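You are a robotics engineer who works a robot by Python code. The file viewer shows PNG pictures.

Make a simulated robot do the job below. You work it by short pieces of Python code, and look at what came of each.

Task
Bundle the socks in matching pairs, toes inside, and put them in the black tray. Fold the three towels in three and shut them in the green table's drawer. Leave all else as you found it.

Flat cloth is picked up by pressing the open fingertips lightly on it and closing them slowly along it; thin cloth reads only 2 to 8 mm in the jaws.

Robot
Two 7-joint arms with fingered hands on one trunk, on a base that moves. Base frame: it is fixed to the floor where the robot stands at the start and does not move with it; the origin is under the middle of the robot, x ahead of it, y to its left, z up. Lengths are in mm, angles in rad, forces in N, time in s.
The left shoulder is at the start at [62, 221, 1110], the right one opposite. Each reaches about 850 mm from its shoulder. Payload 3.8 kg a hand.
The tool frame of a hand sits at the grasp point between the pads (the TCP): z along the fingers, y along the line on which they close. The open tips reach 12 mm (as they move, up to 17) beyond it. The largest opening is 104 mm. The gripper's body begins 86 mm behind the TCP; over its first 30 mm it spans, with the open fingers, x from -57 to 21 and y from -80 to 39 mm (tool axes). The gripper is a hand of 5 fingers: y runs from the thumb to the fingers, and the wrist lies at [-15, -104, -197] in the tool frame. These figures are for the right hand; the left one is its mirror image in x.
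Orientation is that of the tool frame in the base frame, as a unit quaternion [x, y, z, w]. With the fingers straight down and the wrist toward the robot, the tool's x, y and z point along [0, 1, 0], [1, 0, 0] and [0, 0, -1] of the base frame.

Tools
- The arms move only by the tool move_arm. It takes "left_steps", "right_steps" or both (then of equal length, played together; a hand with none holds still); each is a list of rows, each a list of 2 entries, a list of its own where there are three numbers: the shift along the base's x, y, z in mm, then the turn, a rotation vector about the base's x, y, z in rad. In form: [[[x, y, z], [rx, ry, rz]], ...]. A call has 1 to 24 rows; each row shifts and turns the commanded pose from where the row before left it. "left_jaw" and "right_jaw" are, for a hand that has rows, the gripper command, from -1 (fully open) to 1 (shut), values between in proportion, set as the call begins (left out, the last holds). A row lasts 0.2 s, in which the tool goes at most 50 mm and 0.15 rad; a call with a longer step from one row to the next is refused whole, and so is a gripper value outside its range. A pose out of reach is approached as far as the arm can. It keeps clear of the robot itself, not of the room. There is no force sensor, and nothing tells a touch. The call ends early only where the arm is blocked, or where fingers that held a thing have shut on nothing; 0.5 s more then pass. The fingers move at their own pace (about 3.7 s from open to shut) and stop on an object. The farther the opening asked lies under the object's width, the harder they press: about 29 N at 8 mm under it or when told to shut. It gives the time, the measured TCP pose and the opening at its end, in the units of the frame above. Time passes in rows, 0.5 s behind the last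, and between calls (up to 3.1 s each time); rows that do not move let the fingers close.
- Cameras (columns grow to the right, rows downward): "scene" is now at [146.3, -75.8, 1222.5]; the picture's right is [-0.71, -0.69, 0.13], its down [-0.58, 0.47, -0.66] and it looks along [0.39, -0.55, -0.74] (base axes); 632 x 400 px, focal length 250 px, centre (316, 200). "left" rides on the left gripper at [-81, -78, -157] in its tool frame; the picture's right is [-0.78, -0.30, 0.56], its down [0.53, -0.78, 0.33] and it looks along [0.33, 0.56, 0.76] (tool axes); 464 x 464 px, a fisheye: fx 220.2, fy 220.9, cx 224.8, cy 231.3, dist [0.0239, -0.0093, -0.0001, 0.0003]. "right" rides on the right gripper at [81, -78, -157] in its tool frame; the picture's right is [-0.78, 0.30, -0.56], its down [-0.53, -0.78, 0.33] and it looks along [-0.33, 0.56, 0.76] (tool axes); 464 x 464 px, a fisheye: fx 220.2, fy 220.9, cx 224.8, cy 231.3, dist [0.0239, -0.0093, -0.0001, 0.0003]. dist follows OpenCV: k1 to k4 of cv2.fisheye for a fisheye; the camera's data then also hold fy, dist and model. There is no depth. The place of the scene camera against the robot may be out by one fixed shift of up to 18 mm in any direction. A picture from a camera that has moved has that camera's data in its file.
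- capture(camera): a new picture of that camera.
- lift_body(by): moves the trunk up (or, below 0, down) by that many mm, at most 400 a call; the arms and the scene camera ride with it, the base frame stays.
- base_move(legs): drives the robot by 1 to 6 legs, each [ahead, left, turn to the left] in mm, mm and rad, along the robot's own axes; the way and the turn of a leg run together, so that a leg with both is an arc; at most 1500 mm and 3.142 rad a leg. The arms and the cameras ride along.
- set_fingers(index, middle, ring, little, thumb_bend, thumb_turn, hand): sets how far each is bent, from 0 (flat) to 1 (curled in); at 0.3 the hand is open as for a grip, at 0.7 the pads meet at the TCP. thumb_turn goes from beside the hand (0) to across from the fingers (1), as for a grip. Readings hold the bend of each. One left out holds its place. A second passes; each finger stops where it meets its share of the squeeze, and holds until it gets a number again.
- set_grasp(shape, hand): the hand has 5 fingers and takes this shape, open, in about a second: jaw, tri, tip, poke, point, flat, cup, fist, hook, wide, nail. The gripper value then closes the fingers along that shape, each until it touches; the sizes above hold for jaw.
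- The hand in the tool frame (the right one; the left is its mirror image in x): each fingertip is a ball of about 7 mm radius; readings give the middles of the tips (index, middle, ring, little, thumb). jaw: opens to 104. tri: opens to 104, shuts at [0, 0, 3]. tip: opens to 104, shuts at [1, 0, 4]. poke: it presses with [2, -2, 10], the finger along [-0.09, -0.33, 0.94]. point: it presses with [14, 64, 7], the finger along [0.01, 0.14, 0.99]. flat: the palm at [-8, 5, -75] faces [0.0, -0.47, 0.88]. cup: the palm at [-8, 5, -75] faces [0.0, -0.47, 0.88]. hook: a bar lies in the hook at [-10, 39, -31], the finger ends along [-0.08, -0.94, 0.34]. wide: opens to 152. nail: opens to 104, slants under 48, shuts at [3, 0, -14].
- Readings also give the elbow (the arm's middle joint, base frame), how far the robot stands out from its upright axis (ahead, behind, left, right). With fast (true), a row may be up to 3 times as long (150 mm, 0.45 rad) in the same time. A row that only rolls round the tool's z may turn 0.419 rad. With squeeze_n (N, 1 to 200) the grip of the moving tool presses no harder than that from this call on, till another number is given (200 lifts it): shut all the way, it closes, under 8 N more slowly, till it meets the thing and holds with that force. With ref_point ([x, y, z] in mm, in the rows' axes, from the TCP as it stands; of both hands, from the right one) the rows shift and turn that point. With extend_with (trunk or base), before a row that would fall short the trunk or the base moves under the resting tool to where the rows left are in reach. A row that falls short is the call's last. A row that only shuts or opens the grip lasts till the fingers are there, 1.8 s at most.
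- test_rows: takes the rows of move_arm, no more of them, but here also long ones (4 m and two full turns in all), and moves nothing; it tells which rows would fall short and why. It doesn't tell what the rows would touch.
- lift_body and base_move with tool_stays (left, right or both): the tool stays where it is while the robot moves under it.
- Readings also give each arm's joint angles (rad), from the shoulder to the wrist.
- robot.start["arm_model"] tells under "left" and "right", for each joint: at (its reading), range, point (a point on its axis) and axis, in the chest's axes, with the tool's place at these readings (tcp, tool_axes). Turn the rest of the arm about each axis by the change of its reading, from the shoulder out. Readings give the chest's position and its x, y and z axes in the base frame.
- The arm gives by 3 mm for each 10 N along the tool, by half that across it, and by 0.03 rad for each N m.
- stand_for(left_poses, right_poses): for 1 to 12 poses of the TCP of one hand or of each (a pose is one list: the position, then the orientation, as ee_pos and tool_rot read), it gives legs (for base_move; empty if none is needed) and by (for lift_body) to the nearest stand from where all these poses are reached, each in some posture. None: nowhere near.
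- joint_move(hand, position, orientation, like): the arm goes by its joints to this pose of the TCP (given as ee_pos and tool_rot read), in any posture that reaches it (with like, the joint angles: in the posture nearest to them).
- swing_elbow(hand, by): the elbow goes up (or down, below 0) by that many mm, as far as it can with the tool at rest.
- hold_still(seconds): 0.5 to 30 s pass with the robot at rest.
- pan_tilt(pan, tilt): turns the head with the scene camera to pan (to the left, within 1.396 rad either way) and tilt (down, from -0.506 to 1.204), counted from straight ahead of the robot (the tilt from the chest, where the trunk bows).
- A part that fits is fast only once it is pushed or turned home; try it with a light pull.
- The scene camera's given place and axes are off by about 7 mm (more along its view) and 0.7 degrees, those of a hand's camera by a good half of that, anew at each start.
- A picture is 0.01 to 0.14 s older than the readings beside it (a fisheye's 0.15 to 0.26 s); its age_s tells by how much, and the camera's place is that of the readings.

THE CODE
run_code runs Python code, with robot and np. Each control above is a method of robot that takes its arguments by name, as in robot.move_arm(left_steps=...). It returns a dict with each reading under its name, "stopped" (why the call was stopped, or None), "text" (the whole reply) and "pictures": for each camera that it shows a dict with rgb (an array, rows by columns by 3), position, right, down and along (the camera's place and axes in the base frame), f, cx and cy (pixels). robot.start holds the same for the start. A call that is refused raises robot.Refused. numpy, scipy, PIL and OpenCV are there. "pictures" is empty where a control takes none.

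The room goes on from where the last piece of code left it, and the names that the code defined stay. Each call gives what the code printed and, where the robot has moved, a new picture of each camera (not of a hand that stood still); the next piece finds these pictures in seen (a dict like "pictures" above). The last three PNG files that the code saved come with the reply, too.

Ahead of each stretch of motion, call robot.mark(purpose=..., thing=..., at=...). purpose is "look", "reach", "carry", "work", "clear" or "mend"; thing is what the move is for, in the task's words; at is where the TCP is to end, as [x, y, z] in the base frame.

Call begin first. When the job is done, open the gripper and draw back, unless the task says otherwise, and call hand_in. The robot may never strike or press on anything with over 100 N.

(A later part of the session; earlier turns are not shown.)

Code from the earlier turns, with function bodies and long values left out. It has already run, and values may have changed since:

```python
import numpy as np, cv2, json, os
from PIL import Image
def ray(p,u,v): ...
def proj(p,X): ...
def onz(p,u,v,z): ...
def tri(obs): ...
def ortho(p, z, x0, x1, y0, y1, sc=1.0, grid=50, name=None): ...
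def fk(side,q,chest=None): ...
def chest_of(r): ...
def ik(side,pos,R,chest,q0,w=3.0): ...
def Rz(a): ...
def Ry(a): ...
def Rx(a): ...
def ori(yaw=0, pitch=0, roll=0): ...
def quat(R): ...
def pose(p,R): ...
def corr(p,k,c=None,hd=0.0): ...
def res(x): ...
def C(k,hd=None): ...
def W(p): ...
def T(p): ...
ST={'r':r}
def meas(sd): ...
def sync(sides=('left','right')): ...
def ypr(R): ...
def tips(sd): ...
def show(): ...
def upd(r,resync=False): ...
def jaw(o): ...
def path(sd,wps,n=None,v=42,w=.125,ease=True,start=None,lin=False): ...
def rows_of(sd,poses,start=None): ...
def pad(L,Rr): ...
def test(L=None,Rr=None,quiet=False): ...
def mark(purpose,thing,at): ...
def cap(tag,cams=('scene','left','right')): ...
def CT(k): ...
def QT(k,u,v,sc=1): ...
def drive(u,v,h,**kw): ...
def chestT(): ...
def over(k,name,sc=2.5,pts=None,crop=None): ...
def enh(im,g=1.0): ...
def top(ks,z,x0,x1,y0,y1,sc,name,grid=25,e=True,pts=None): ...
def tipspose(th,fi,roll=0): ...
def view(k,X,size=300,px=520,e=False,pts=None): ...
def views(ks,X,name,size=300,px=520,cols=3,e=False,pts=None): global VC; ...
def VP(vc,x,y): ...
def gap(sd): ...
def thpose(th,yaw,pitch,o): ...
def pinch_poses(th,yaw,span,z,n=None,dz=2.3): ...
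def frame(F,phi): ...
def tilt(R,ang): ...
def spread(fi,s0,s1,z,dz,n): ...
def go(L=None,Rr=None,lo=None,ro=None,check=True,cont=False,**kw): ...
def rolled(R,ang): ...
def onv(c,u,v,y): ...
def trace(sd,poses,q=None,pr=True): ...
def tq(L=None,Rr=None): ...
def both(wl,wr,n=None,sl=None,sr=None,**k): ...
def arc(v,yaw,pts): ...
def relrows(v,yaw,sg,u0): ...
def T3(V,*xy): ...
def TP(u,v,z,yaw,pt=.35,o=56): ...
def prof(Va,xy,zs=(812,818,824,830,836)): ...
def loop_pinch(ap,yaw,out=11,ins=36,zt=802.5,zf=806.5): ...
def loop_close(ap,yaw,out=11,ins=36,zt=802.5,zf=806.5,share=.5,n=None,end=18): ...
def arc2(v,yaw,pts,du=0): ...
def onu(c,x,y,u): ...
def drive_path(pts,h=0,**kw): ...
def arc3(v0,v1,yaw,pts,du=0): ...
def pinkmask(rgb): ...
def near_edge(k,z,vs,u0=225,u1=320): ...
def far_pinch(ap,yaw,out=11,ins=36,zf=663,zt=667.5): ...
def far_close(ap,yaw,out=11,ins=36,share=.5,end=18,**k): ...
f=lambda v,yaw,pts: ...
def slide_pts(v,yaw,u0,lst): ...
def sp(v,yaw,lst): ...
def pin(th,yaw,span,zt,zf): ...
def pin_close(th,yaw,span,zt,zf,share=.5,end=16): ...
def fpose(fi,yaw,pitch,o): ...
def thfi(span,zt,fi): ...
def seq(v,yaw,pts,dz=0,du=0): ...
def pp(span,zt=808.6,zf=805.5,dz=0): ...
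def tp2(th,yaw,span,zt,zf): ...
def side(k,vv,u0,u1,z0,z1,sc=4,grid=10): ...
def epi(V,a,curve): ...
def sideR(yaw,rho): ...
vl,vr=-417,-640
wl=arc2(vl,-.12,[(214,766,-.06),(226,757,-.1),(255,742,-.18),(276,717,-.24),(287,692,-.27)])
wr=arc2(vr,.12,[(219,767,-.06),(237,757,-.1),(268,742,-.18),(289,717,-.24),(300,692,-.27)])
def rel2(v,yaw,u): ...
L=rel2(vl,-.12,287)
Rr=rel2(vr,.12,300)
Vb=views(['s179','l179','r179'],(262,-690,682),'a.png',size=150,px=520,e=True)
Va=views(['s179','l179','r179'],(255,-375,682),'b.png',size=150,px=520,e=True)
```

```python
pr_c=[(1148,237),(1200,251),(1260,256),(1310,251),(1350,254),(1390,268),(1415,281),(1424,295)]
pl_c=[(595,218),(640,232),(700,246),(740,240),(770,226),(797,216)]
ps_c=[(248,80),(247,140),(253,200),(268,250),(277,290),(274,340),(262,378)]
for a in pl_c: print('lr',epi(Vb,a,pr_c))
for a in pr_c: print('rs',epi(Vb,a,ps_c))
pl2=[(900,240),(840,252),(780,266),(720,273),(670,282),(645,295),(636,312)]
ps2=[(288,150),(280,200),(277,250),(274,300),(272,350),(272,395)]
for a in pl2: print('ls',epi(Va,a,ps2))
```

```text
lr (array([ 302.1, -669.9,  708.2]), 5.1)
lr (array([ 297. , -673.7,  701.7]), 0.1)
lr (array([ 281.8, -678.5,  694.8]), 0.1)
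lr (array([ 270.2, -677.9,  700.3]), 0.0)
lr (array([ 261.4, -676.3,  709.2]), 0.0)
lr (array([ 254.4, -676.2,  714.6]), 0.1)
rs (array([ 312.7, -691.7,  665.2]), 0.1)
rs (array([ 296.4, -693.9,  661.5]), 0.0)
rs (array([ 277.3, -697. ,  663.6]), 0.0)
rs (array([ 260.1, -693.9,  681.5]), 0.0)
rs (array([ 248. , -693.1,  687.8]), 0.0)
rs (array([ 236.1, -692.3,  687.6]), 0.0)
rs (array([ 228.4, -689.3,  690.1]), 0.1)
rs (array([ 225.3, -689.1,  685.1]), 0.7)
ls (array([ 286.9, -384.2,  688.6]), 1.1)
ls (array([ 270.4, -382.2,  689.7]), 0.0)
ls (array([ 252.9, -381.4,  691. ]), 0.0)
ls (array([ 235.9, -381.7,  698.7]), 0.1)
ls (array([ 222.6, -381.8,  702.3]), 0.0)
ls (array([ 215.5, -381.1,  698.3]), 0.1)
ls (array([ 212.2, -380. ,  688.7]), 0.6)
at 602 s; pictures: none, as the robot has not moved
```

```python
mark('work','towels',(350,-636,690))
upd(robot.set_grasp(shape='flat',hand='left'));upd(robot.set_grasp(shape='flat',hand='right'))
show()
print(np.array(ST['r']['left_fingertips']),np.array(ST['r']['right_fingertips']));print(tips('left').round(0),tips('right').round(0))
cap('180')
Image.fromarray(np.hstack([side('l180',-634,240,470,660,860,sc=3),side('r180',-422,240,470,660,860,sc=3)])).save('c.png')
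```

```text
t 603.3 stopped None robot(T) [ -52. -467.] -0.008 chest [-114.8, -458.3, 1253.0] out [480.0, 370.0, 450.0, 520.0]
left [ 299.  -416.8  751.9] ypr [-0.122  0.    -0.003] err [-0.   0.2 -0.1] open 0.0 bend [0.0, 0.0, 0.0, 0.01, 0.32, 0.0] tipz [769.8 764.2 769.7 780.7 792.2] q [0.763, 0.682, -1.651, 1.934, 0.019, -1.182, 1.541] elb [ 133.  -87. 1065.]
right [ 312.3 -640.3  751.8] ypr [ 0.119 -0.001  0.001] err [ 0.3 -0.3 -0.2] open 96.0 bend [0.03, 0.02, 0.04, 0.11, 0.33, 0.11] tipz [766.7 760.  761.9 774.7 790.9] q [0.288, 0.951, -1.073, 1.995, 0.045, -0.915, 1.162] elb [  26. -912. 1070.]
[[-11.6  95.7 -24.8]
 [ 10.1 106.6 -19.3]
 [ 32.5  97.8 -24.9]
 [ 55.1  74.3 -35.9]
 [-41.6  56.1 -47.2]] [[ 10.8  92.8 -22. ]
 [-10.9 102.9 -15.4]
 [-31.9  92.5 -17.3]
 [-53.2  69.4 -30.1]
 [ 46.4  52.6 -46.1]]
[[ 393. -440.  777.]
 [ 406. -420.  771.]
 [ 400. -396.  777.]
 [ 379. -371.  788.]
 [ 350. -465.  799.]] [[ 403. -619.  774.]
 [ 416. -639.  767.]
 [ 408. -661.  769.]
 [ 388. -685.  782.]
 [ 359. -588.  798.]]
at 603 s; pictures: scene, right, left, c.png
```

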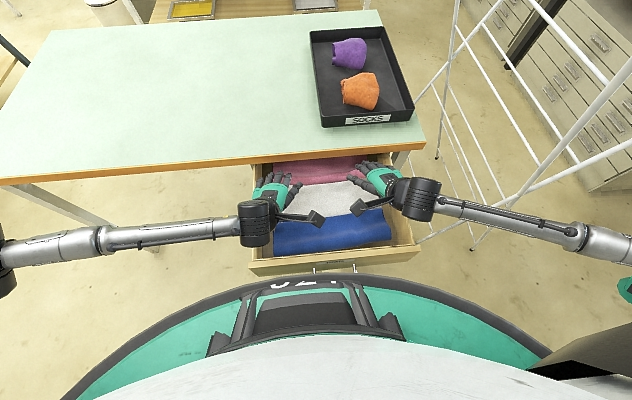

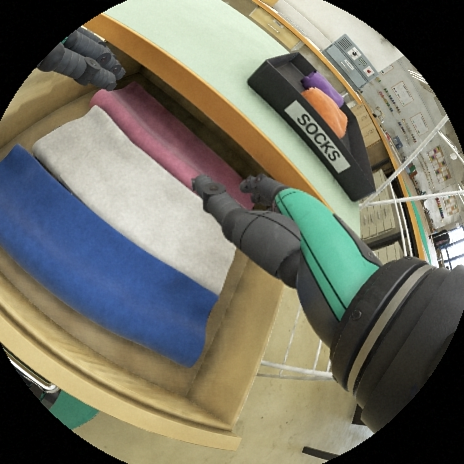

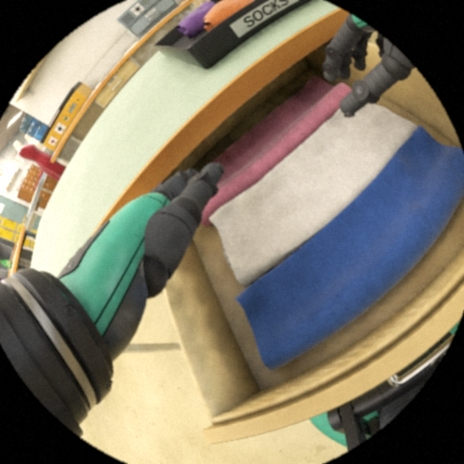

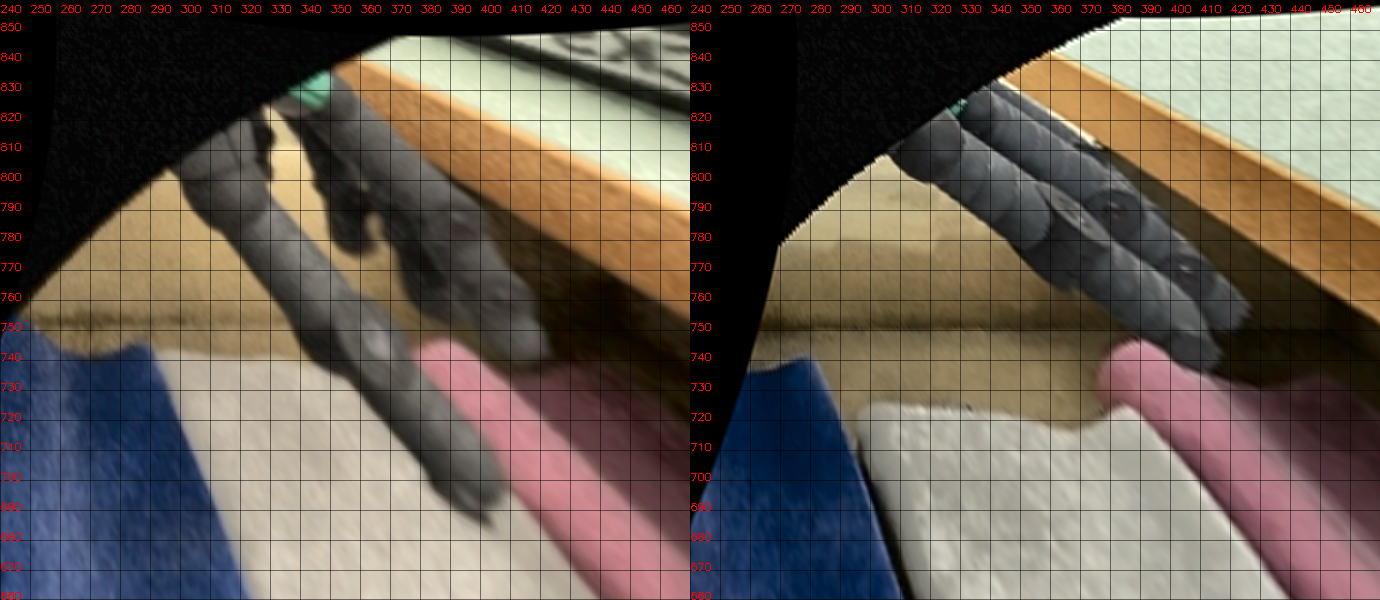

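```python
def FP(sd,u,v,z,yaw,pt):
    R=ori(yaw,pt,0);t=np.array([10.1 if sd=='left' else -10.1,106.6,-19.3])
    return np.array([u,v,z+7.])-R@t,R
seqp=[(424,735),(436,708),(441,696),(447,684),(453,675),(458,670),(459,668.5),(459,668.5),(459,676),(458,692),(452,712)]
L=path('left',[FP('left',424,-440,735,-.25,.08)],n=2,ease=False)+[FP('left',u,-445,z,-.3,.1) for u,z in seqp[1:]]
Rr=path('right',[FP('right',424,-618,735,.25,.08)],n=2,ease=False)+[FP('right',u,-613,z,.3,.1) for u,z in seqp[1:]]
print(L[-4][0],Rr[-4][0],tq(L,Rr)['text'][:400])
mark('work','pink towel',Rr[-4][0])
go(L[:-3],Rr[:-3])
show();cap('181')
go(L[-3:],Rr[-3:])
cap('182')
V=views(['s181','l181','r181','s182','l182','r182'],(440,-529,680),'b.png',size=420,px=520,e=True)
```

```text
[ 356.52587429 -423.87322945  645.6541774 ] [ 356.52587429 -634.12677055  645.6541774 ] every row is in reach
left fingertips at the last pose, as now bent (base frame): [[386.0, -504.0, 723.0], [404.0, -487.0, 719.0], [406.0, -463.0, 724.0], [392.0, -433.0, 732.0], [336.0, -515.0, 741.0]]
right fingertips at the last pose, as now bent (base frame): [[373.0, -637.0, 720.0], [386.0, -657.0, 715.0], [380.0, -679.0, 717.0], [361.0, -705.0, 726.0], [324.0, -611.0, 740.0]]
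t 605.6 stopped None robot(T) [ -52. -467.] -0.008 chest [-116.0, -457.9, 1252.9] out [520.0, 370.0, 410.0, 470.0]
left [ 356.4 -424.6  647.5] ypr [-0.297  0.114 -0.002] err [-0.1 -0.7  1.8] open 0.0 bend [0.0, 0.0, 0.0, 0.01, 0.32, 0.0] tipz [676.4 672.6 676.3 684.6 693.2] q [0.712, 0.494, -1.707, 1.396, -0.236, -0.73, 1.628] elb [ 138. -136. 1035.]
right [ 357.1 -634.3  647.4] ypr [0.304 0.108 0.   ] err [ 0.5 -0.1  1.7] open 0.0 bend [0.0, 0.0, 0.0, 0.0, 0.7, 0.0] tipz [675.8 672.2 675.1 685.1 693.1] q [0.302, 0.712, -1.101, 1.468, -0.159, -0.45, 1.108] elb [  40. -860. 1024.]
at 607 s; pictures: scene, right, left, b.png
```

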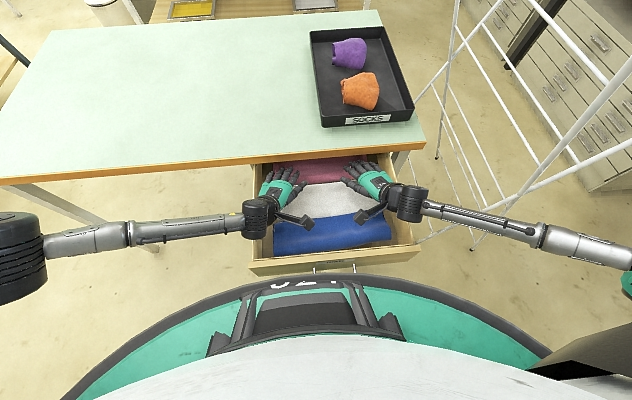

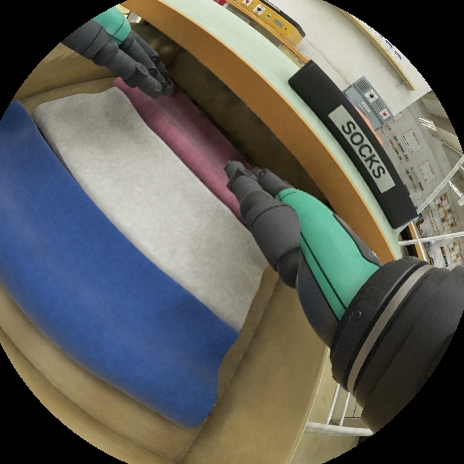

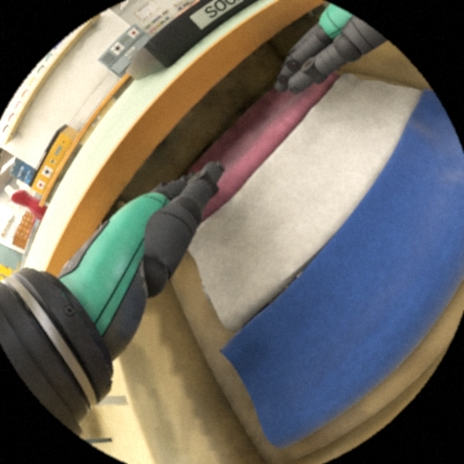

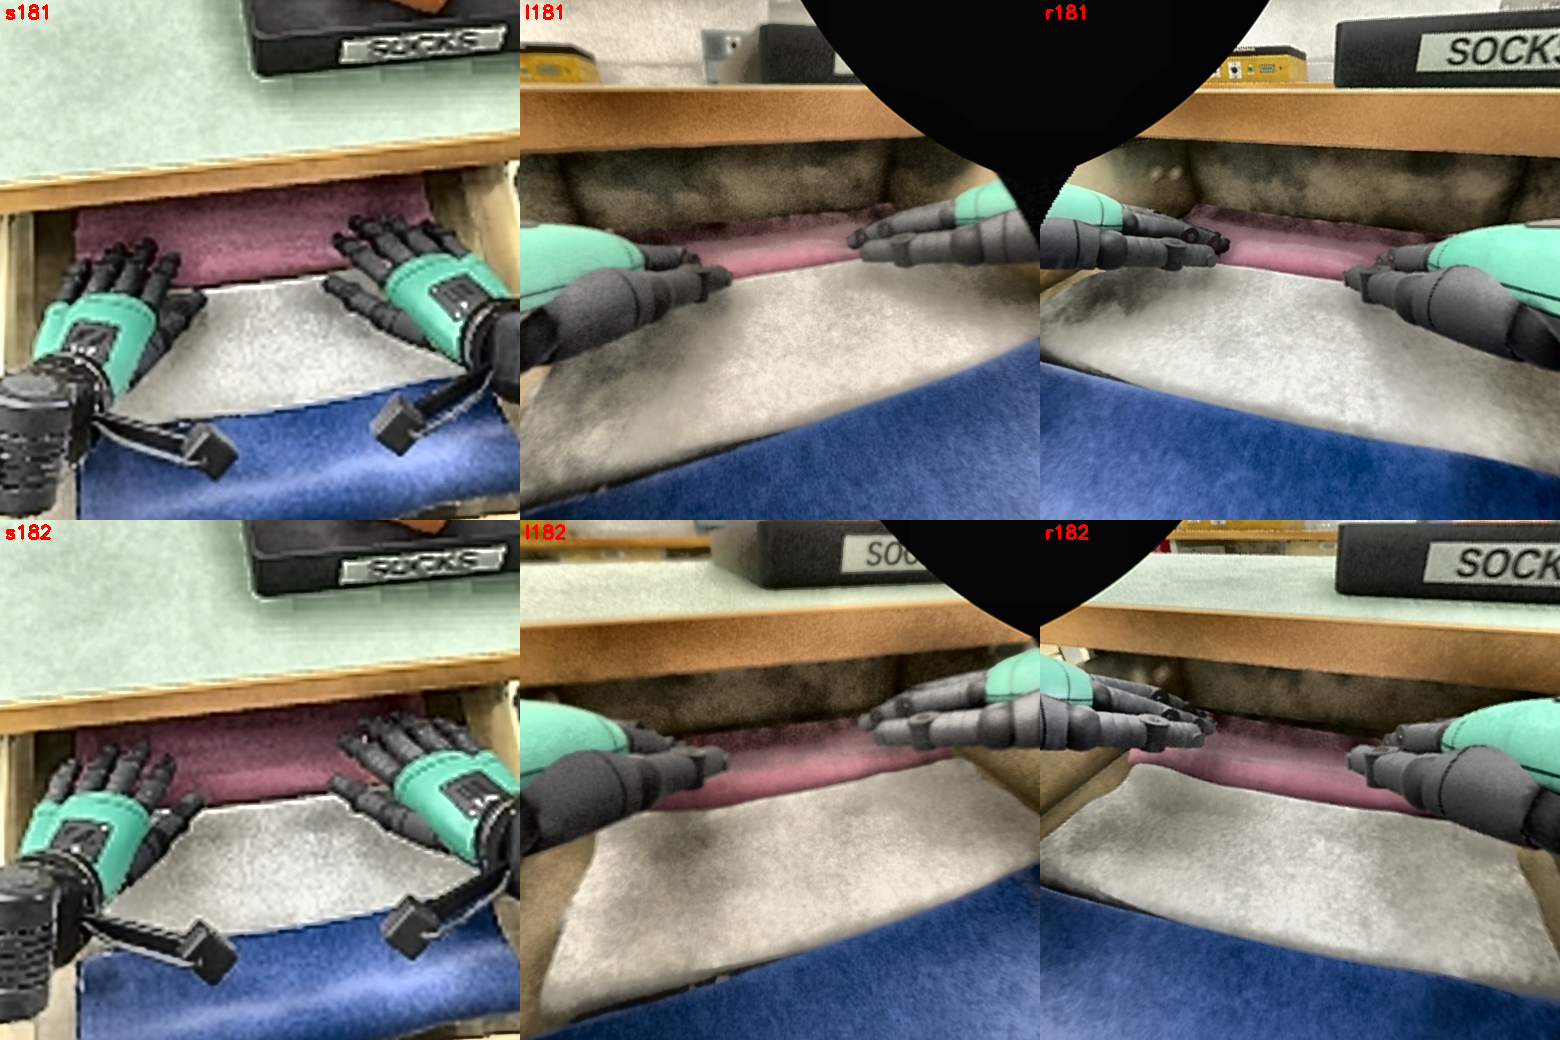

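```python
Image.fromarray(np.vstack([np.hstack([side('l182',-679,380,580,645,720),side('r182',-378,380,580,645,720)]),np.hstack([side('l179',-679,380,580,645,720),side('r179',-378,380,580,645,720)])])).save('c.png')
top(['s182'],676,180,560,-740,-320,2,'a.png',grid=20)
Image.fromarray(np.hstack([side('l182',-690,190,390,645,730),side('r182',-376,190,390,645,730)])).save('b.png')
```

```text
at 607 s; pictures: c.png, a.png, b.png
```

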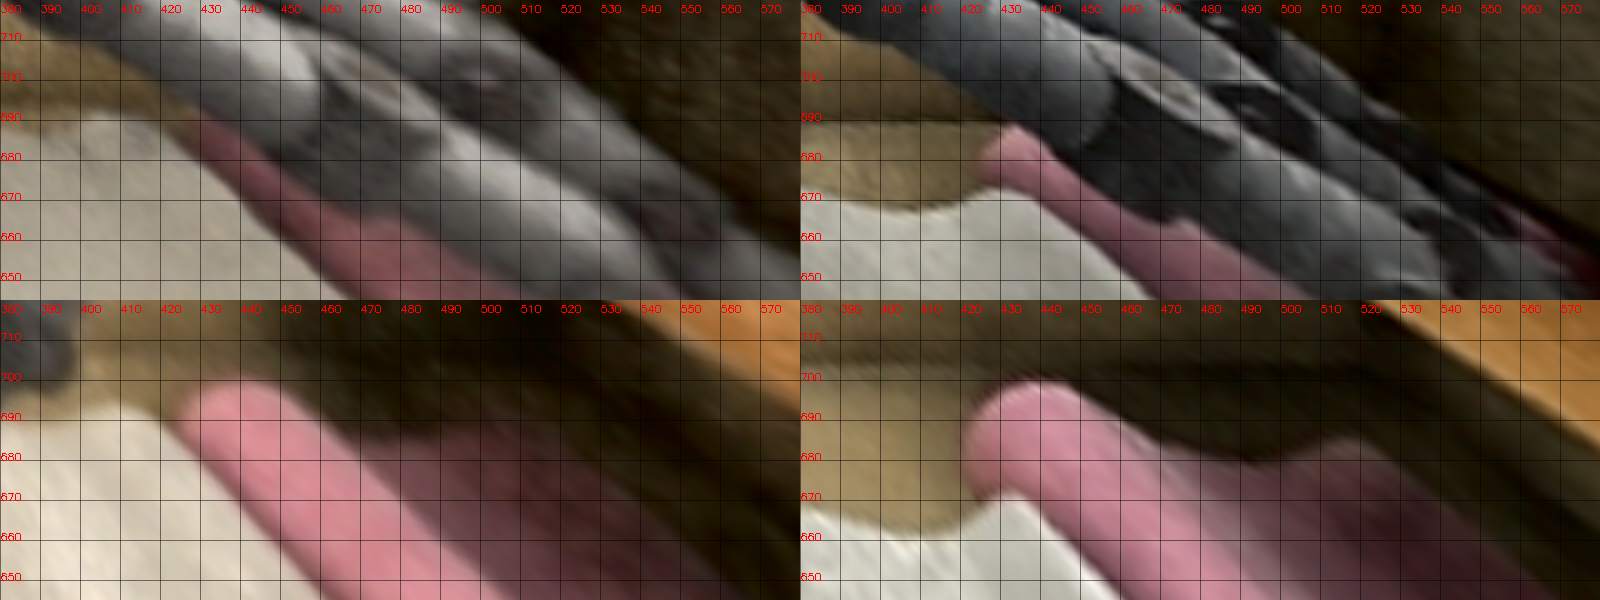

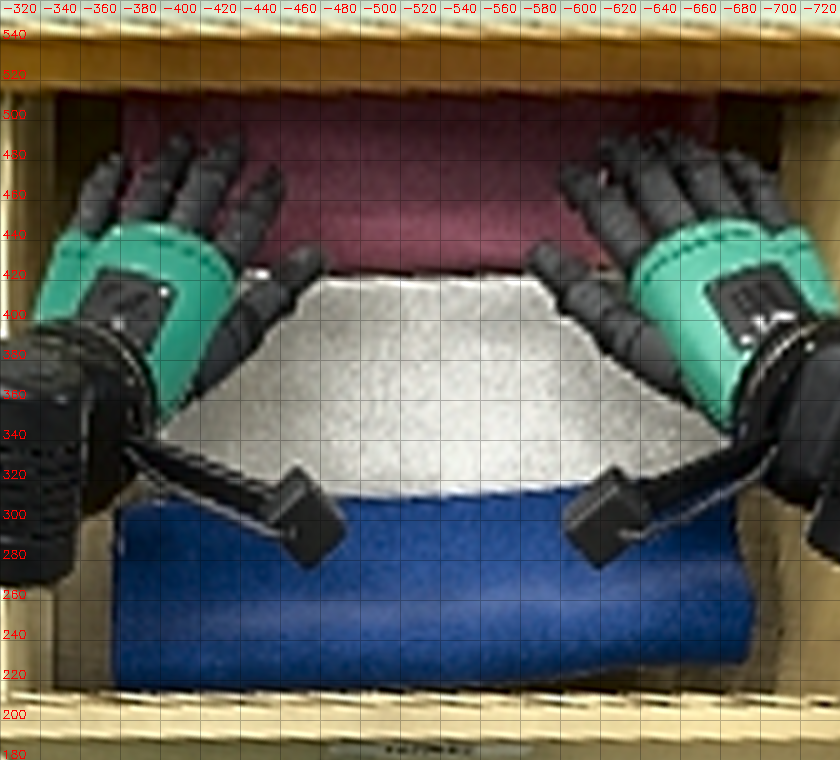

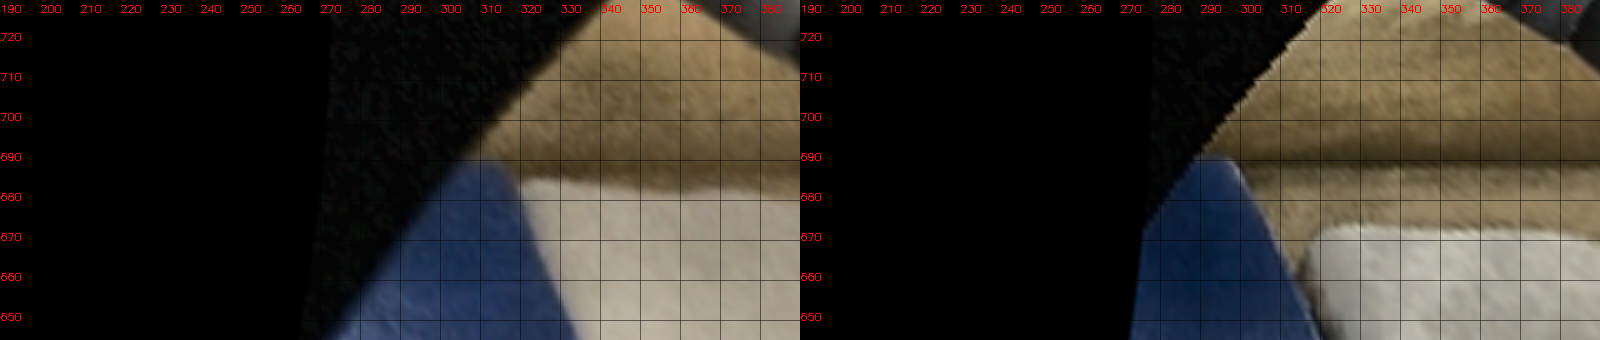

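```python
for pt in (-.9,-.85):
    wl=[FP('left',405,-438,730,-.25,-.08),FP('left',320,-430,742,-.17,-.5),FP('left',240,-424,730,-.1,pt+.03),FP('left',231,-424,708,-.1,pt)]
    wr=[FP('right',405,-620,730,.25,-.08),FP('right',325,-629,742,.17,-.5),FP('right',250,-636,730,.1,pt+.03),FP('right',242,-636,708,.1,pt)]
    L,Rr=both(wl,wr)
    dn=[(-2,694),(-5,682),(-7,674),(-8,670),(-8,669),(-8,669)]
    L2=[FP('left',231+du,-424,z,-.1,pt) for du,z in dn];R2=[FP('right',242+du,-636,z,.1,pt) for du,z in dn]
    t=tq(L+L2,Rr+R2);print(pt,len(L),t['text'][:500])
    p,R=L2[-1]
    for nm,x in (('thumb',(-41.6,56,-47)),('heel',(0,-52,-129)),('palm',(8,5,-75)),('thumbbase',(-25,-10,-80)),('cam',(-81,-78,-157)),('wrist',(15,-104,-197))): print(nm,(p+R@np.array(x)).round(0))
```

```text
-0.9 10 every row is in reach
left fingertips at the last pose, as now bent (base frame): [[169.0, -463.0, 687.0], [179.0, -443.0, 676.0], [182.0, -421.0, 685.0], [182.0, -399.0, 711.0], [160.0, -492.0, 732.0]]
right fingertips at the last pose, as now bent (base frame): [[167.0, -634.0, 687.0], [169.0, -657.0, 677.0], [168.0, -678.0, 686.0], [164.0, -701.0, 712.0], [160.0, -605.0, 733.0]]
thumb [ 208. -474.  733.]
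heel [ 209. -433.  868.]
palm [ 203. -424.  790.]
thumbbase [ 195. -456.  805.]
cam [ 207. -514.  906.]
wrist [ 232. -420.  951.]
-0.85 10 every row is in reach
left fingertips at the last pose, as now bent (base frame): [[169.0, -463.0, 687.0], [179.0, -443.0, 676.0], [182.0, -421.0, 685.0], [180.0, -398.0, 711.0], [158.0, -492.0, 731.0]]
right fingertips at the last pose, as now bent (base frame): [[166.0, -634.0, 687.0], [169.0, -657.0, 677.0], [167.0, -678.0, 686.0], [162.0, -701.0, 711.0], [157.0, -605.0, 732.0]]
thumb [ 205. -474.  732.]
heel [ 200. -432.  868.]
palm [ 198. -424.  789.]
thumbbase [ 188. -456.  804.]
cam [ 196. -513.  906.]
wrist [ 218. -419.  951.]
at 607 s; pictures: scene
```

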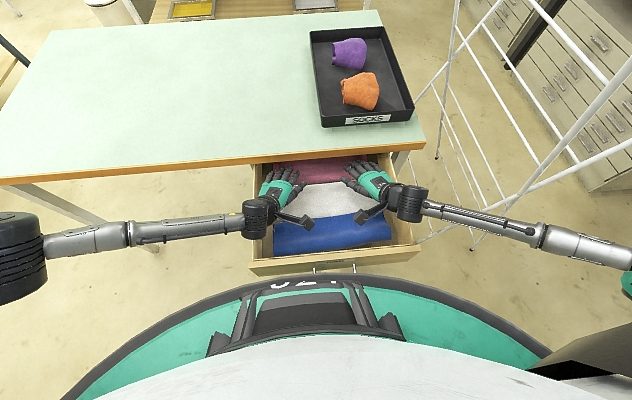

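```python
def FP2(sd,u,v,z,yaw,pt,lean):
    R=Rx(lean if sd=='right' else -lean)@ori(yaw,pt,0);t=np.array([10.1 if sd=='left' else -10.1,106.6,-19.3])
    return np.array([u,v,z+7.])-R@t,R
pt=-1.03
wl=[FP2('left',405,-436,730,-.27,-.08,0),FP2('left',325,-426,742,-.2,-.55,.04),FP2('left',242,-420,730,-.1,pt+.05,.08),FP2('left',231,-420,708,-.1,pt,.08)]
wr=[FP2('right',405,-622,730,.27,-.08,0),FP2('right',330,-633,742,.2,-.55,.04),FP2('right',252,-640,730,.1,pt+.05,.08),FP2('right',242,-640,708,.1,pt,.08)]
L,Rr=both(wl,wr)
dn=[(-2,694),(-5,682),(-7,675),(-8,671.5),(-8,670.5),(-8,670.5)]
L2=[FP2('left',231+du,-420,z,-.1,pt,.08) for du,z in dn];R2=[FP2('right',242+du,-640,z,.1,pt,.08) for du,z in dn]
print([round(float(np.linalg.norm(a[0]+a[1]@np.array([-81,-78,-157])-b[0]-b[1]@np.array([81,-78,-157])))) for a,b in zip(L,Rr)])
t=tq(L+L2,Rr+R2);print(len(L),t['text'][:300])
mark('work','blue towel',R2[-1][0])
go(L+L2,Rr+R2)
show();cap('183')
L3=[FP2('left',223+du,-420,z,-.1,pt,.08) for du,z in [(0,678),(2,698),(6,722)]];R3=[FP2('right',234+du,-640,z,.1,pt,.08) for du,z in [(0,678),(2,698),(6,722)]]
go(L3,R3);cap('184')
V=views(['s183','l183','r183','s184','l184','r184'],(262,-529,680),'b.png',size=420,px=520,e=True)
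Image.fromarray(np.hstack([side('l184',-690,180,380,645,730),side('r184',-376,180,380,645,730)])).save('c.png')
```

```text
[109, 106, 99, 93, 87, 81, 78, 76, 74, 74, 72]
11 every row is in reach
left fingertips at the last pose, as now bent (base frame): [[172.0, -459.0, 691.0], [179.0, -439.0, 678.0], [184.0, -417.0, 685.0], [187.0, -393.0, 709.0], [168.0, -485.0, 738.0]]
right fingertips at the last pose, as now bent (base frame): [[168.0, -639.0, 691.0], [168.0, -66
t 610.7 stopped None robot(T) [ -52. -467.] -0.008 chest [-115.0, -458.0, 1252.6] out [390.0, 370.0, 420.0, 500.0]
left [ 151.9 -416.4  759. ] ypr [-0.222 -1.008 -0.144] err [1.  0.  0.1] open 0.0 bend [0.01, 0.0, 0.0, 0.01, 0.7, 0.0] tipz [685.1 670.6 678.6 703.9 731.5] q [0.862, 0.592, -1.616, 1.738, 1.223, -1.339, 1.077] elb [ 162. -110. 1072.]
right [ 162.6 -643.1  758.8] ypr [ 0.226 -1.011  0.153] err [ 0.7  0.5 -0.1] open 96.0 bend [0.01, 0.0, 0.0, 0.0, 0.7, 0.0] tipz [684.4 671.3 678.7 703.6 732.7] q [0.55, 0.864, -1.21, 1.803, 1.131, -1.461, 0.745] elb [  77. -894. 1071.]
at 612 s; pictures: scene, right, left, b.png, c.png
```

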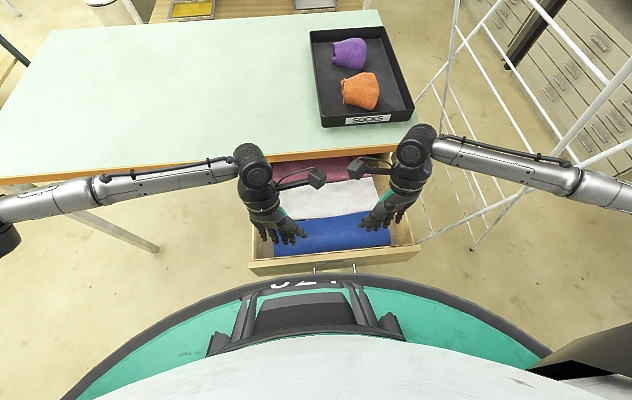

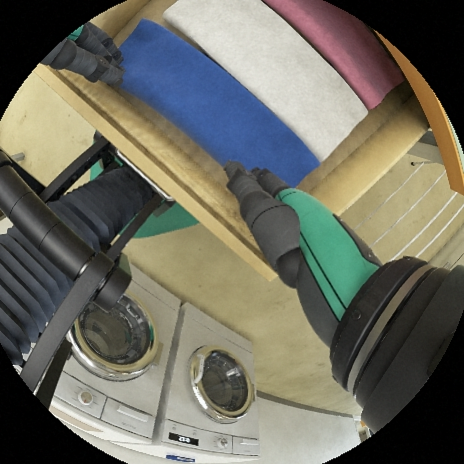

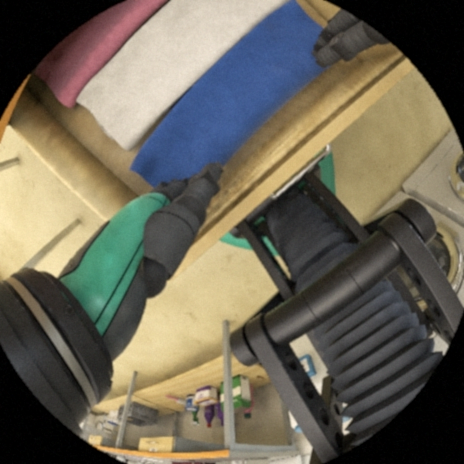

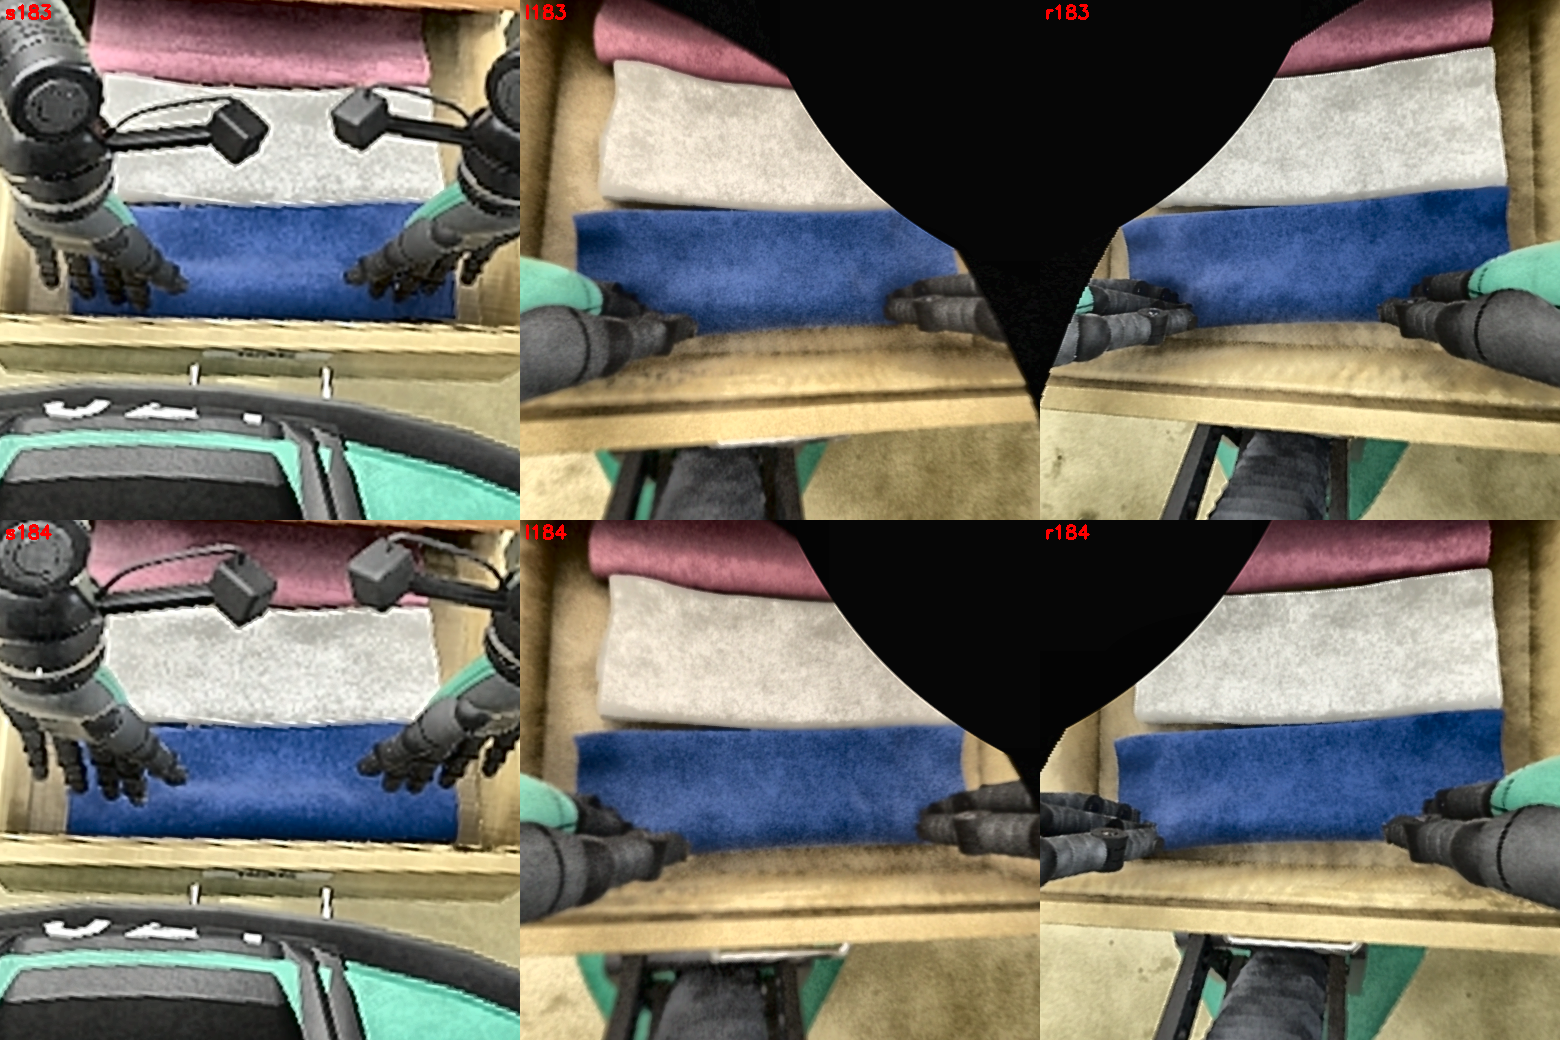

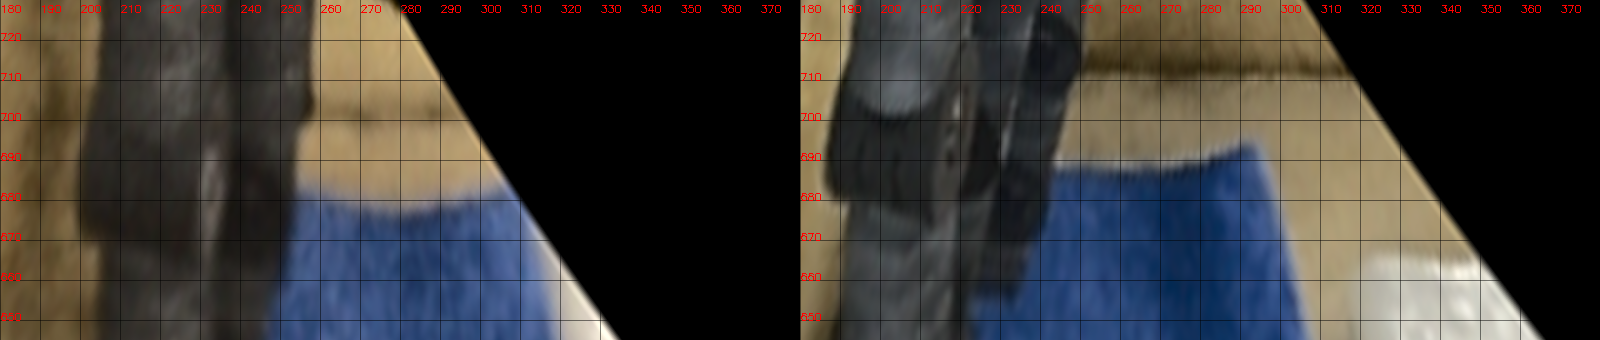

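```python
def plan(vp,yw,ptp):
    wr=[FP2('right',236,-644,775,.1,-.98,.08),FP2('right',195,-655,805,.2,-.7,.06),FP2('right',140,vp-8,785,yw,-.35,.02),FP2('right',140,vp,735,yw,ptp-.08,0),FP2('right',148,vp,710,yw,ptp,0)]
    wl=[FP2('left',232,-416,775,-.1,-.98,.08),FP2('left',265,-360,835,-.15,-.65,.05),FP2('left',330,-270,880,-.25,-.25,0),FP2('left',350,-250,890,-.25,-.1,0)]
    L,Rr=both(wl,wr)
    P=path('right',[FP2('right',463,vp,710,yw*.6,ptp,0)],start=Rr[-1],v=26)
    return L,Rr,P
for vp,yw,ptp in ((-635,.35,.0),(-645,.45,.0),(-650,.55,-.1)):
    L,Rr,P=plan(vp,yw,ptp)
    for nm,t in (('appr',tq(L,Rr)),('all',tq(None,Rr+P))):
        print(vp,yw,nm,len(L),{k:v[:220] for k,v in t.items() if 'short' in k or 'block' in k})
    p,R=Rr[-1];print('cam',(p+R@np.array([81,-78,-157])).round(0),'wrist',(p+R@np.array([-15,-104,-197])).round(0))
    ft=np.array(ST['r']['right_fingertips'])
    if vp==-635:
        for p,R in Rr: print((ft@R.T+p).round(0)[[0,1,3,4]].tolist())
```

```text
-635 0.35 appr 11 {'left hand would fall short': 'row 9 (row 9: joint 4 at its end (1 is at the shoulder); short by 26.0 mm and 0.105 rad; another posture of the arm reaches the last pose; with extend_with the robot looks for a place from which the rows are in reach)', 'right hand would fall short': 'row 5, 6, 7 (row 5: joint 4 at its end (1 is at the shoulder); short by 19.0 mm and 0.087 rad; no clear posture reaches the last pose from here; it does with the base 71.0 mm ahead and 71.0 to the left; with extend_with '}
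-635 0.35 all 11 {'right hand would fall short': 'row 5, 6, 7 (row 5: joint 4 at its end (1 is at the shoulder); short by 19.0 mm and 0.087 rad; another posture of the arm reaches the last pose; with extend_with the robot looks for a place from which the rows are in rea'}
cam [ -57. -613.  855.] wrist [ -48. -712.  895.]
[[237.0, -619.0, 764.0], [239.0, -642.0, 751.0], [243.0, -688.0, 784.0], [232.0, -595.0, 813.0]]
[[232.0, -623.0, 797.0], [235.0, -645.0, 783.0], [237.0, -692.0, 816.0], [225.0, -599.0, 845.0]]
[[216.0, -628.0, 809.0], [222.0, -651.0, 796.0], [222.0, -697.0, 829.0], [203.0, -605.0, 856.0]]
[[192.0, -634.0, 821.0], [200.0, -656.0, 808.0], [197.0, -703.0, 840.0], [173.0, -612.0, 866.0]]
[[170.0, -632.0, 827.0], [180.0, -654.0, 815.0], [175.0, -702.0, 846.0], [144.0, -612.0, 870.0]]
[[144.0, -629.0, 820.0], [156.0, -650.0, 808.0], [151.0, -699.0, 838.0], [113.0, -611.0, 860.0]]
[[126.0, -626.0, 806.0], [141.0, -646.0, 796.0], [134.0, -695.0, 823.0], [90.0, -610.0, 842.0]]
[[124.0, -623.0, 788.0], [140.0, -642.0, 779.0], [131.0, -692.0, 805.0], [84.0, -608.0, 821.0]]
[[123.0, -618.0, 761.0], [140.0, -637.0, 753.0], [128.0, -688.0, 776.0], [79.0, -604.0, 789.0]]
[[124.0, -617.0, 737.0], [142.0, -636.0, 731.0], [128.0, -688.0, 751.0], [78.0, -604.0, 762.0]]
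[[130.0, -617.0, 722.0], [148.0, -636.0, 716.0], [133.0, -688.0, 735.0], [83.0, -605.0, 745.0]]
-645 0.45 appr 12 {'left hand would fall short': 'row 10 (row 10: joint 4 at its end (1 is at the shoulder); short by 22.0 mm and 0.105 rad; another posture of the arm reaches the last pose; with extend_with the robot looks for a place from which the rows are in reach)', 'right hand would fall short': 'row 5, 6, 7, 8 (row 5: joint 4 at its end (1 is at the shoulder); short by 12.0 mm and 0.052 rad; the last pose is in reach with the trunk moved by -100.0 mm; with extend_with the robot looks for a place from which the r'}
-645 0.45 all 12 {'right hand would fall short': 'row 5, 6, 7, 8, 9, 10, 11, 12, 13, 14 (row 5: joint 4 at its end (1 is at the shoulder); short by 12.0 mm and 0.052 rad; another posture of the arm reaches the last pose; with extend_with the robot looks for a place from'}
cam [ -58. -643.  855.] wrist [ -40. -741.  895.]
-650 0.55 appr 12 {'left hand would fall short': 'row 10 (row 10: joint 4 at its end (1 is at the shoulder); short by 22.0 mm and 0.105 rad; another posture of the arm reaches the last pose; with extend_with the robot looks for a place from which the rows are in reach)', 'right hand would fall short': 'row 5, 6, 7, 8 (row 5: joint 4 at its end (1 is at the shoulder); short by 11.0 mm and 0.052 rad; no clear posture reaches the last pose from here; it does with the base 71.0 mm ahead and 71.0 to the left; it does with t'}
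-650 0.55 all 12 {'right hand would fall short': 'row 5, 6, 7, 8, 9, 10, 11, 12, 13, 14 (row 5: joint 4 at its end (1 is at the shoulder); short by 11.0 mm and 0.052 rad; another posture of the arm reaches the last pose; with extend_with the robot looks for a place from'}
cam [ -44. -661.  872.] wrist [ -13. -754.  915.]
at 612 s; pictures: scene
```

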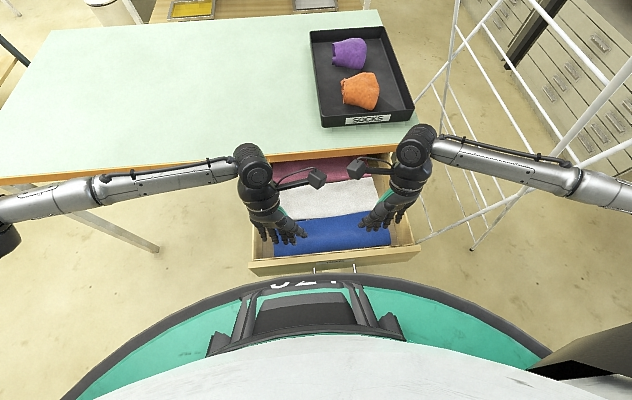

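```python
def plan(vp,yw,p0):
    wr=[FP2('right',236,-644,768,.1,-1.0,.08),FP2('right',195,-650,786,.12,-.95,.07),FP2('right',152,vp,772,yw,-.85,.05),FP2('right',146,vp,735,yw,p0-.1,.02),FP2('right',152,vp,708,yw,p0,0)]
    wl=[FP2('left',236,-416,775,-.1,-1.0,.08),FP2('left',300,-365,830,-.15,-.7,.05),FP2('left',395,-280,875,-.25,-.3,0),FP2('left',440,-235,890,-.25,-.1,0)]
    L,Rr=both(wl,wr)
    P=path('right',[FP2('right',230,vp,708,yw,-.25,0),FP2('right',330,vp,708,yw,-.03,0),FP2('right',460,vp,708,yw,.0,0)],start=Rr[-1],v=24,w=.09)
    return L,Rr,P
for vp,yw,p0 in ((-635,.2,-.45),(-645,.25,-.5),(-650,.3,-.55)):
    L,Rr,P=plan(vp,yw,p0)
    for nm,t in (('appr',tq(L,Rr)),('all',tq(None,Rr+P))):
        print(vp,yw,nm,len(L),len(P),{k:v[:220] for k,v in t.items() if 'short' in k or 'block' in k})
    p,R=Rr[-1];print('cam',(p+R@np.array([81,-78,-157])).round(0),'wrist',(p+R@np.array([-15,-104,-197])).round(0))
    if vp==-635:
        for p,R in Rr: print((ft@R.T+p).round(0)[[0,1,2,3,4]].tolist())
```

```text
-635 0.2 appr 10 15 {'right hand would fall short': "row 9, 10 (row 9: the arm would meet the robot's body; short by 17.0 mm and 0.052 rad; no clear posture reaches the last pose from here; it does with the base 71.0 mm ahead and 71.0 to the left; it does with the tool tur"}
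-635 0.2 all 10 15 {'right hand would fall short': "row 9, 10 (row 9: the arm would meet the robot's body; short by 17.0 mm and 0.052 rad; another posture of the arm reaches the last pose; with extend_with the robot looks for a place from which the rows are in reach)"}
cam [  30. -567.  919.] wrist [  43. -662.  967.]
[[237.0, -619.0, 760.0], [239.0, -642.0, 746.0], [241.0, -665.0, 754.0], [243.0, -688.0, 779.0], [232.0, -596.0, 808.0]]
[[233.0, -622.0, 787.0], [236.0, -645.0, 774.0], [238.0, -667.0, 782.0], [238.0, -691.0, 807.0], [227.0, -598.0, 835.0]]
[[206.0, -627.0, 803.0], [209.0, -650.0, 790.0], [211.0, -673.0, 798.0], [212.0, -696.0, 823.0], [198.0, -604.0, 851.0]]
[[175.0, -625.0, 805.0], [180.0, -648.0, 792.0], [182.0, -670.0, 801.0], [182.0, -694.0, 826.0], [165.0, -601.0, 853.0]]
[[148.0, -615.0, 795.0], [155.0, -638.0, 782.0], [158.0, -660.0, 790.0], [157.0, -684.0, 816.0], [134.0, -592.0, 842.0]]
[[139.0, -614.0, 784.0], [147.0, -636.0, 771.0], [149.0, -658.0, 780.0], [146.0, -682.0, 805.0], [121.0, -591.0, 829.0]]
[[135.0, -614.0, 771.0], [144.0, -636.0, 760.0], [145.0, -659.0, 768.0], [140.0, -683.0, 792.0], [112.0, -591.0, 815.0]]
[[135.0, -614.0, 756.0], [145.0, -636.0, 745.0], [145.0, -659.0, 753.0], [137.0, -683.0, 776.0], [108.0, -592.0, 797.0]]
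[[137.0, -614.0, 737.0], [148.0, -636.0, 727.0], [148.0, -659.0, 735.0], [138.0, -683.0, 758.0], [107.0, -592.0, 776.0]]
[[140.0, -614.0, 724.0], [151.0, -636.0, 714.0], [151.0, -659.0, 723.0], [140.0, -683.0, 745.0], [109.0, -592.0, 762.0]]
-645 0.25 appr 10 15 {'right hand would fall short': "row 9, 10 (row 9: the arm would meet the robot's body; short by 17.0 mm and 0.052 rad; no clear posture reaches the last pose from here; it does with the base 71.0 mm ahead and 71.0 to the left; it does with the tool tur"}
-645 0.25 all 10 15 {'right hand would fall short': "row 9, 10 (row 9: the arm would meet the robot's body; short by 17.0 mm and 0.052 rad; another posture of the arm reaches the last pose; with extend_with the robot looks for a place from which the rows are in reach)"}
cam [  36. -580.  924.] wrist [  57. -674.  972.]
-650 0.3 appr 10 15 {'right hand would fall short': "row 9, 10 (row 9: the arm would meet the robot's body; short by 15.0 mm and 0.035 rad; no clear posture reaches the last pose from here; it does with the base 71.0 mm ahead and 71.0 to the left; it does with the tool tur"}
-650 0.3 all 10 15 {'right hand would fall short': "row 9, 10, 11 (row 9: the arm would meet the robot's body; short by 15.0 mm and 0.035 rad; another posture of the arm reaches the last pose; with extend_with the robot looks for a place from which the rows are in reach)"}
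cam [  43. -588.  929.] wrist [  71. -680.  977.]
at 612 s; pictures: scene
```

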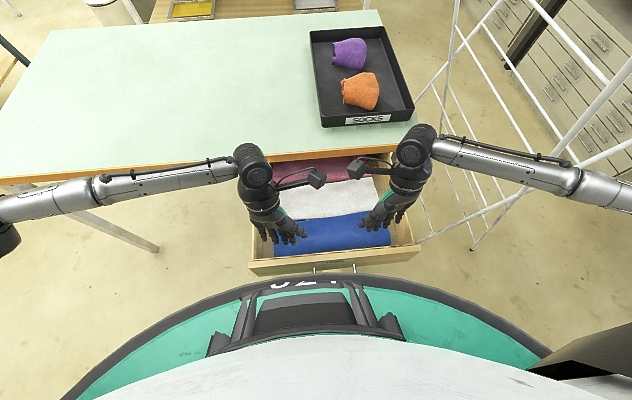

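```python
def plan(vp,yw,p0,ln):
    wr=[FP2('right',236,-644,768,.1,-1.0,.08),FP2('right',198,-656,786,.12,-.97,.08),FP2('right',156,vp,772,yw,-.9,ln),FP2('right',151,vp,735,yw,p0-.08,ln),FP2('right',155,vp,712,yw,p0,ln)]
    wl=[FP2('left',236,-416,775,-.1,-1.0,.08),FP2('left',300,-365,830,-.15,-.7,.05),FP2('left',395,-280,875,-.25,-.3,0),FP2('left',440,-235,890,-.25,-.1,0)]
    L,Rr=both(wl,wr)
    P=path('right',[FP2('right',230,vp,712,yw,p0+.25,ln*.6),FP2('right',330,vp,712,yw,-.12,0),FP2('right',459,vp,712,yw,.0,0)],start=Rr[-1],v=24,w=.09)
    return L,Rr,P
for vp,yw,p0,ln in ((-660,.15,-.6,.08),(-665,.15,-.65,.1),(-670,.15,-.55,.12),(-675,.15,-.7,.1)):
    L,Rr,P=plan(vp,yw,p0,ln)
    for nm,t in (('appr',tq(L,Rr)),('all',tq(None,Rr+P))):
        print(vp,yw,nm,len(L),len(P),{k:v[:120] for k,v in t.items() if 'short' in k or 'block' in k})
    p,R=Rr[-1];print('cam',(p+R@np.array([81,-78,-157])).round(0),'wrist',(p+R@np.array([-15,-104,-197])).round(0))
top(['s184'],760,120,260,-780,-280,3,'a.png',grid=10)
```

```text
-660 0.15 appr 10 15 {}
-660 0.15 all 10 15 {}
cam [  68. -599.  942.] wrist [  83. -697.  982.]
-665 0.15 appr 10 15 {}
-665 0.15 all 10 15 {}
cam [  78. -607.  947.] wrist [  96. -706.  985.]
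-670 0.15 appr 10 15 {}
-670 0.15 all 10 15 {}
cam [  57. -619.  941.] wrist [  70. -719.  977.]
-675 0.15 appr 10 15 {}
-675 0.15 all 10 15 {}
cam [  89. -616.  950.] wrist [ 110. -714.  988.]
at 612 s; pictures: scene, a.png
```

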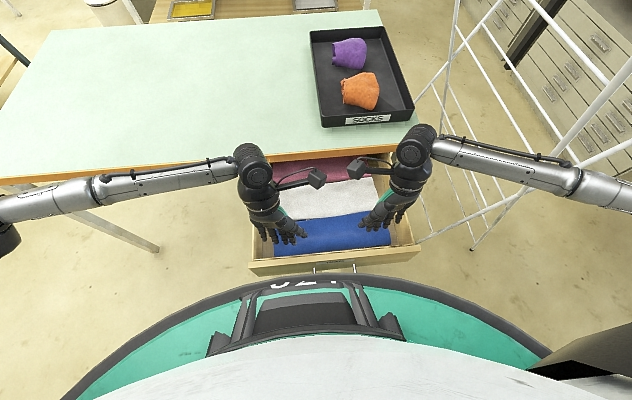

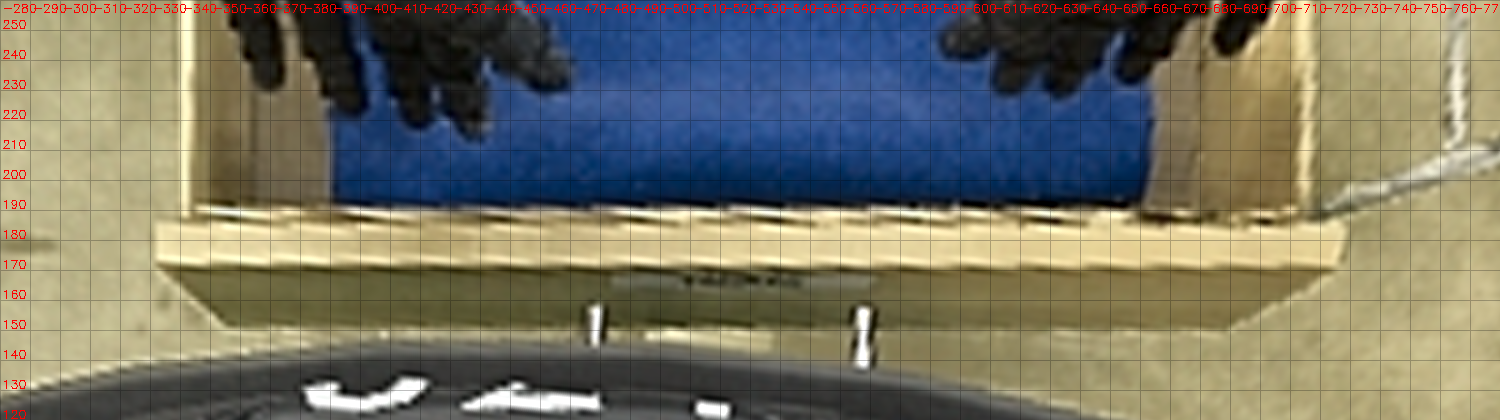

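```python
vp=-662;L,Rr,P=plan(vp,.15,-.6,.09)
mark('reach','drawer',Rr[-1][0])
go(L,Rr)
show();print(tips('right').round(0));cap('185')
top(['s185'],676,180,560,-740,-320,2,'a.png',grid=20)
V=views(['s185','l185','r185'],(350,-529,675),'b.png',size=460,px=520,e=True)
Image.fromarray(np.vstack([side('l185',-686,180,560,640,730,sc=3),side('r185',-378,180,560,640,730,sc=3)])).save('c.png')
```

```text
t 614.4 stopped None robot(T) [ -52. -467.] -0.008 chest [-115.0, -458.2, 1253.0] out [500.0, 370.0, 570.0, 570.0]
left [ 332.7 -217.7  888.4] ypr [-0.255 -0.104 -0.003] err [-0.2  0.3 -0. ] open 0.0 bend [0.01, 0.0, 0.0, 0.01, 0.7, 0.0] tipz [892.8 889.5 895.1 909.2 921.7] q [0.984, 1.417, -1.435, 2.224, 0.77, -0.833, 0.838] elb [  38.   37. 1211.]
right [  56.3 -670.8  762.4] ypr [ 0.212 -0.582  0.109] err [ 0.6 -0.1 -0.3] open 96.0 bend [0.01, 0.0, 0.0, 0.0, 0.7, 0.0] tipz [724.1 711.3 718.3 740.1 767.6] q [0.185, 1.328, -1.295, 2.361, 0.443, -0.988, 1.127] elb [ -12. -966. 1156.]
[[ 146. -641.  731.]
 [ 155. -663.  718.]
 [ 154. -686.  725.]
 [ 146. -711.  747.]
 [ 122. -621.  775.]]
at 614 s; pictures: scene, right, left, a.png, b.png, c.png
```

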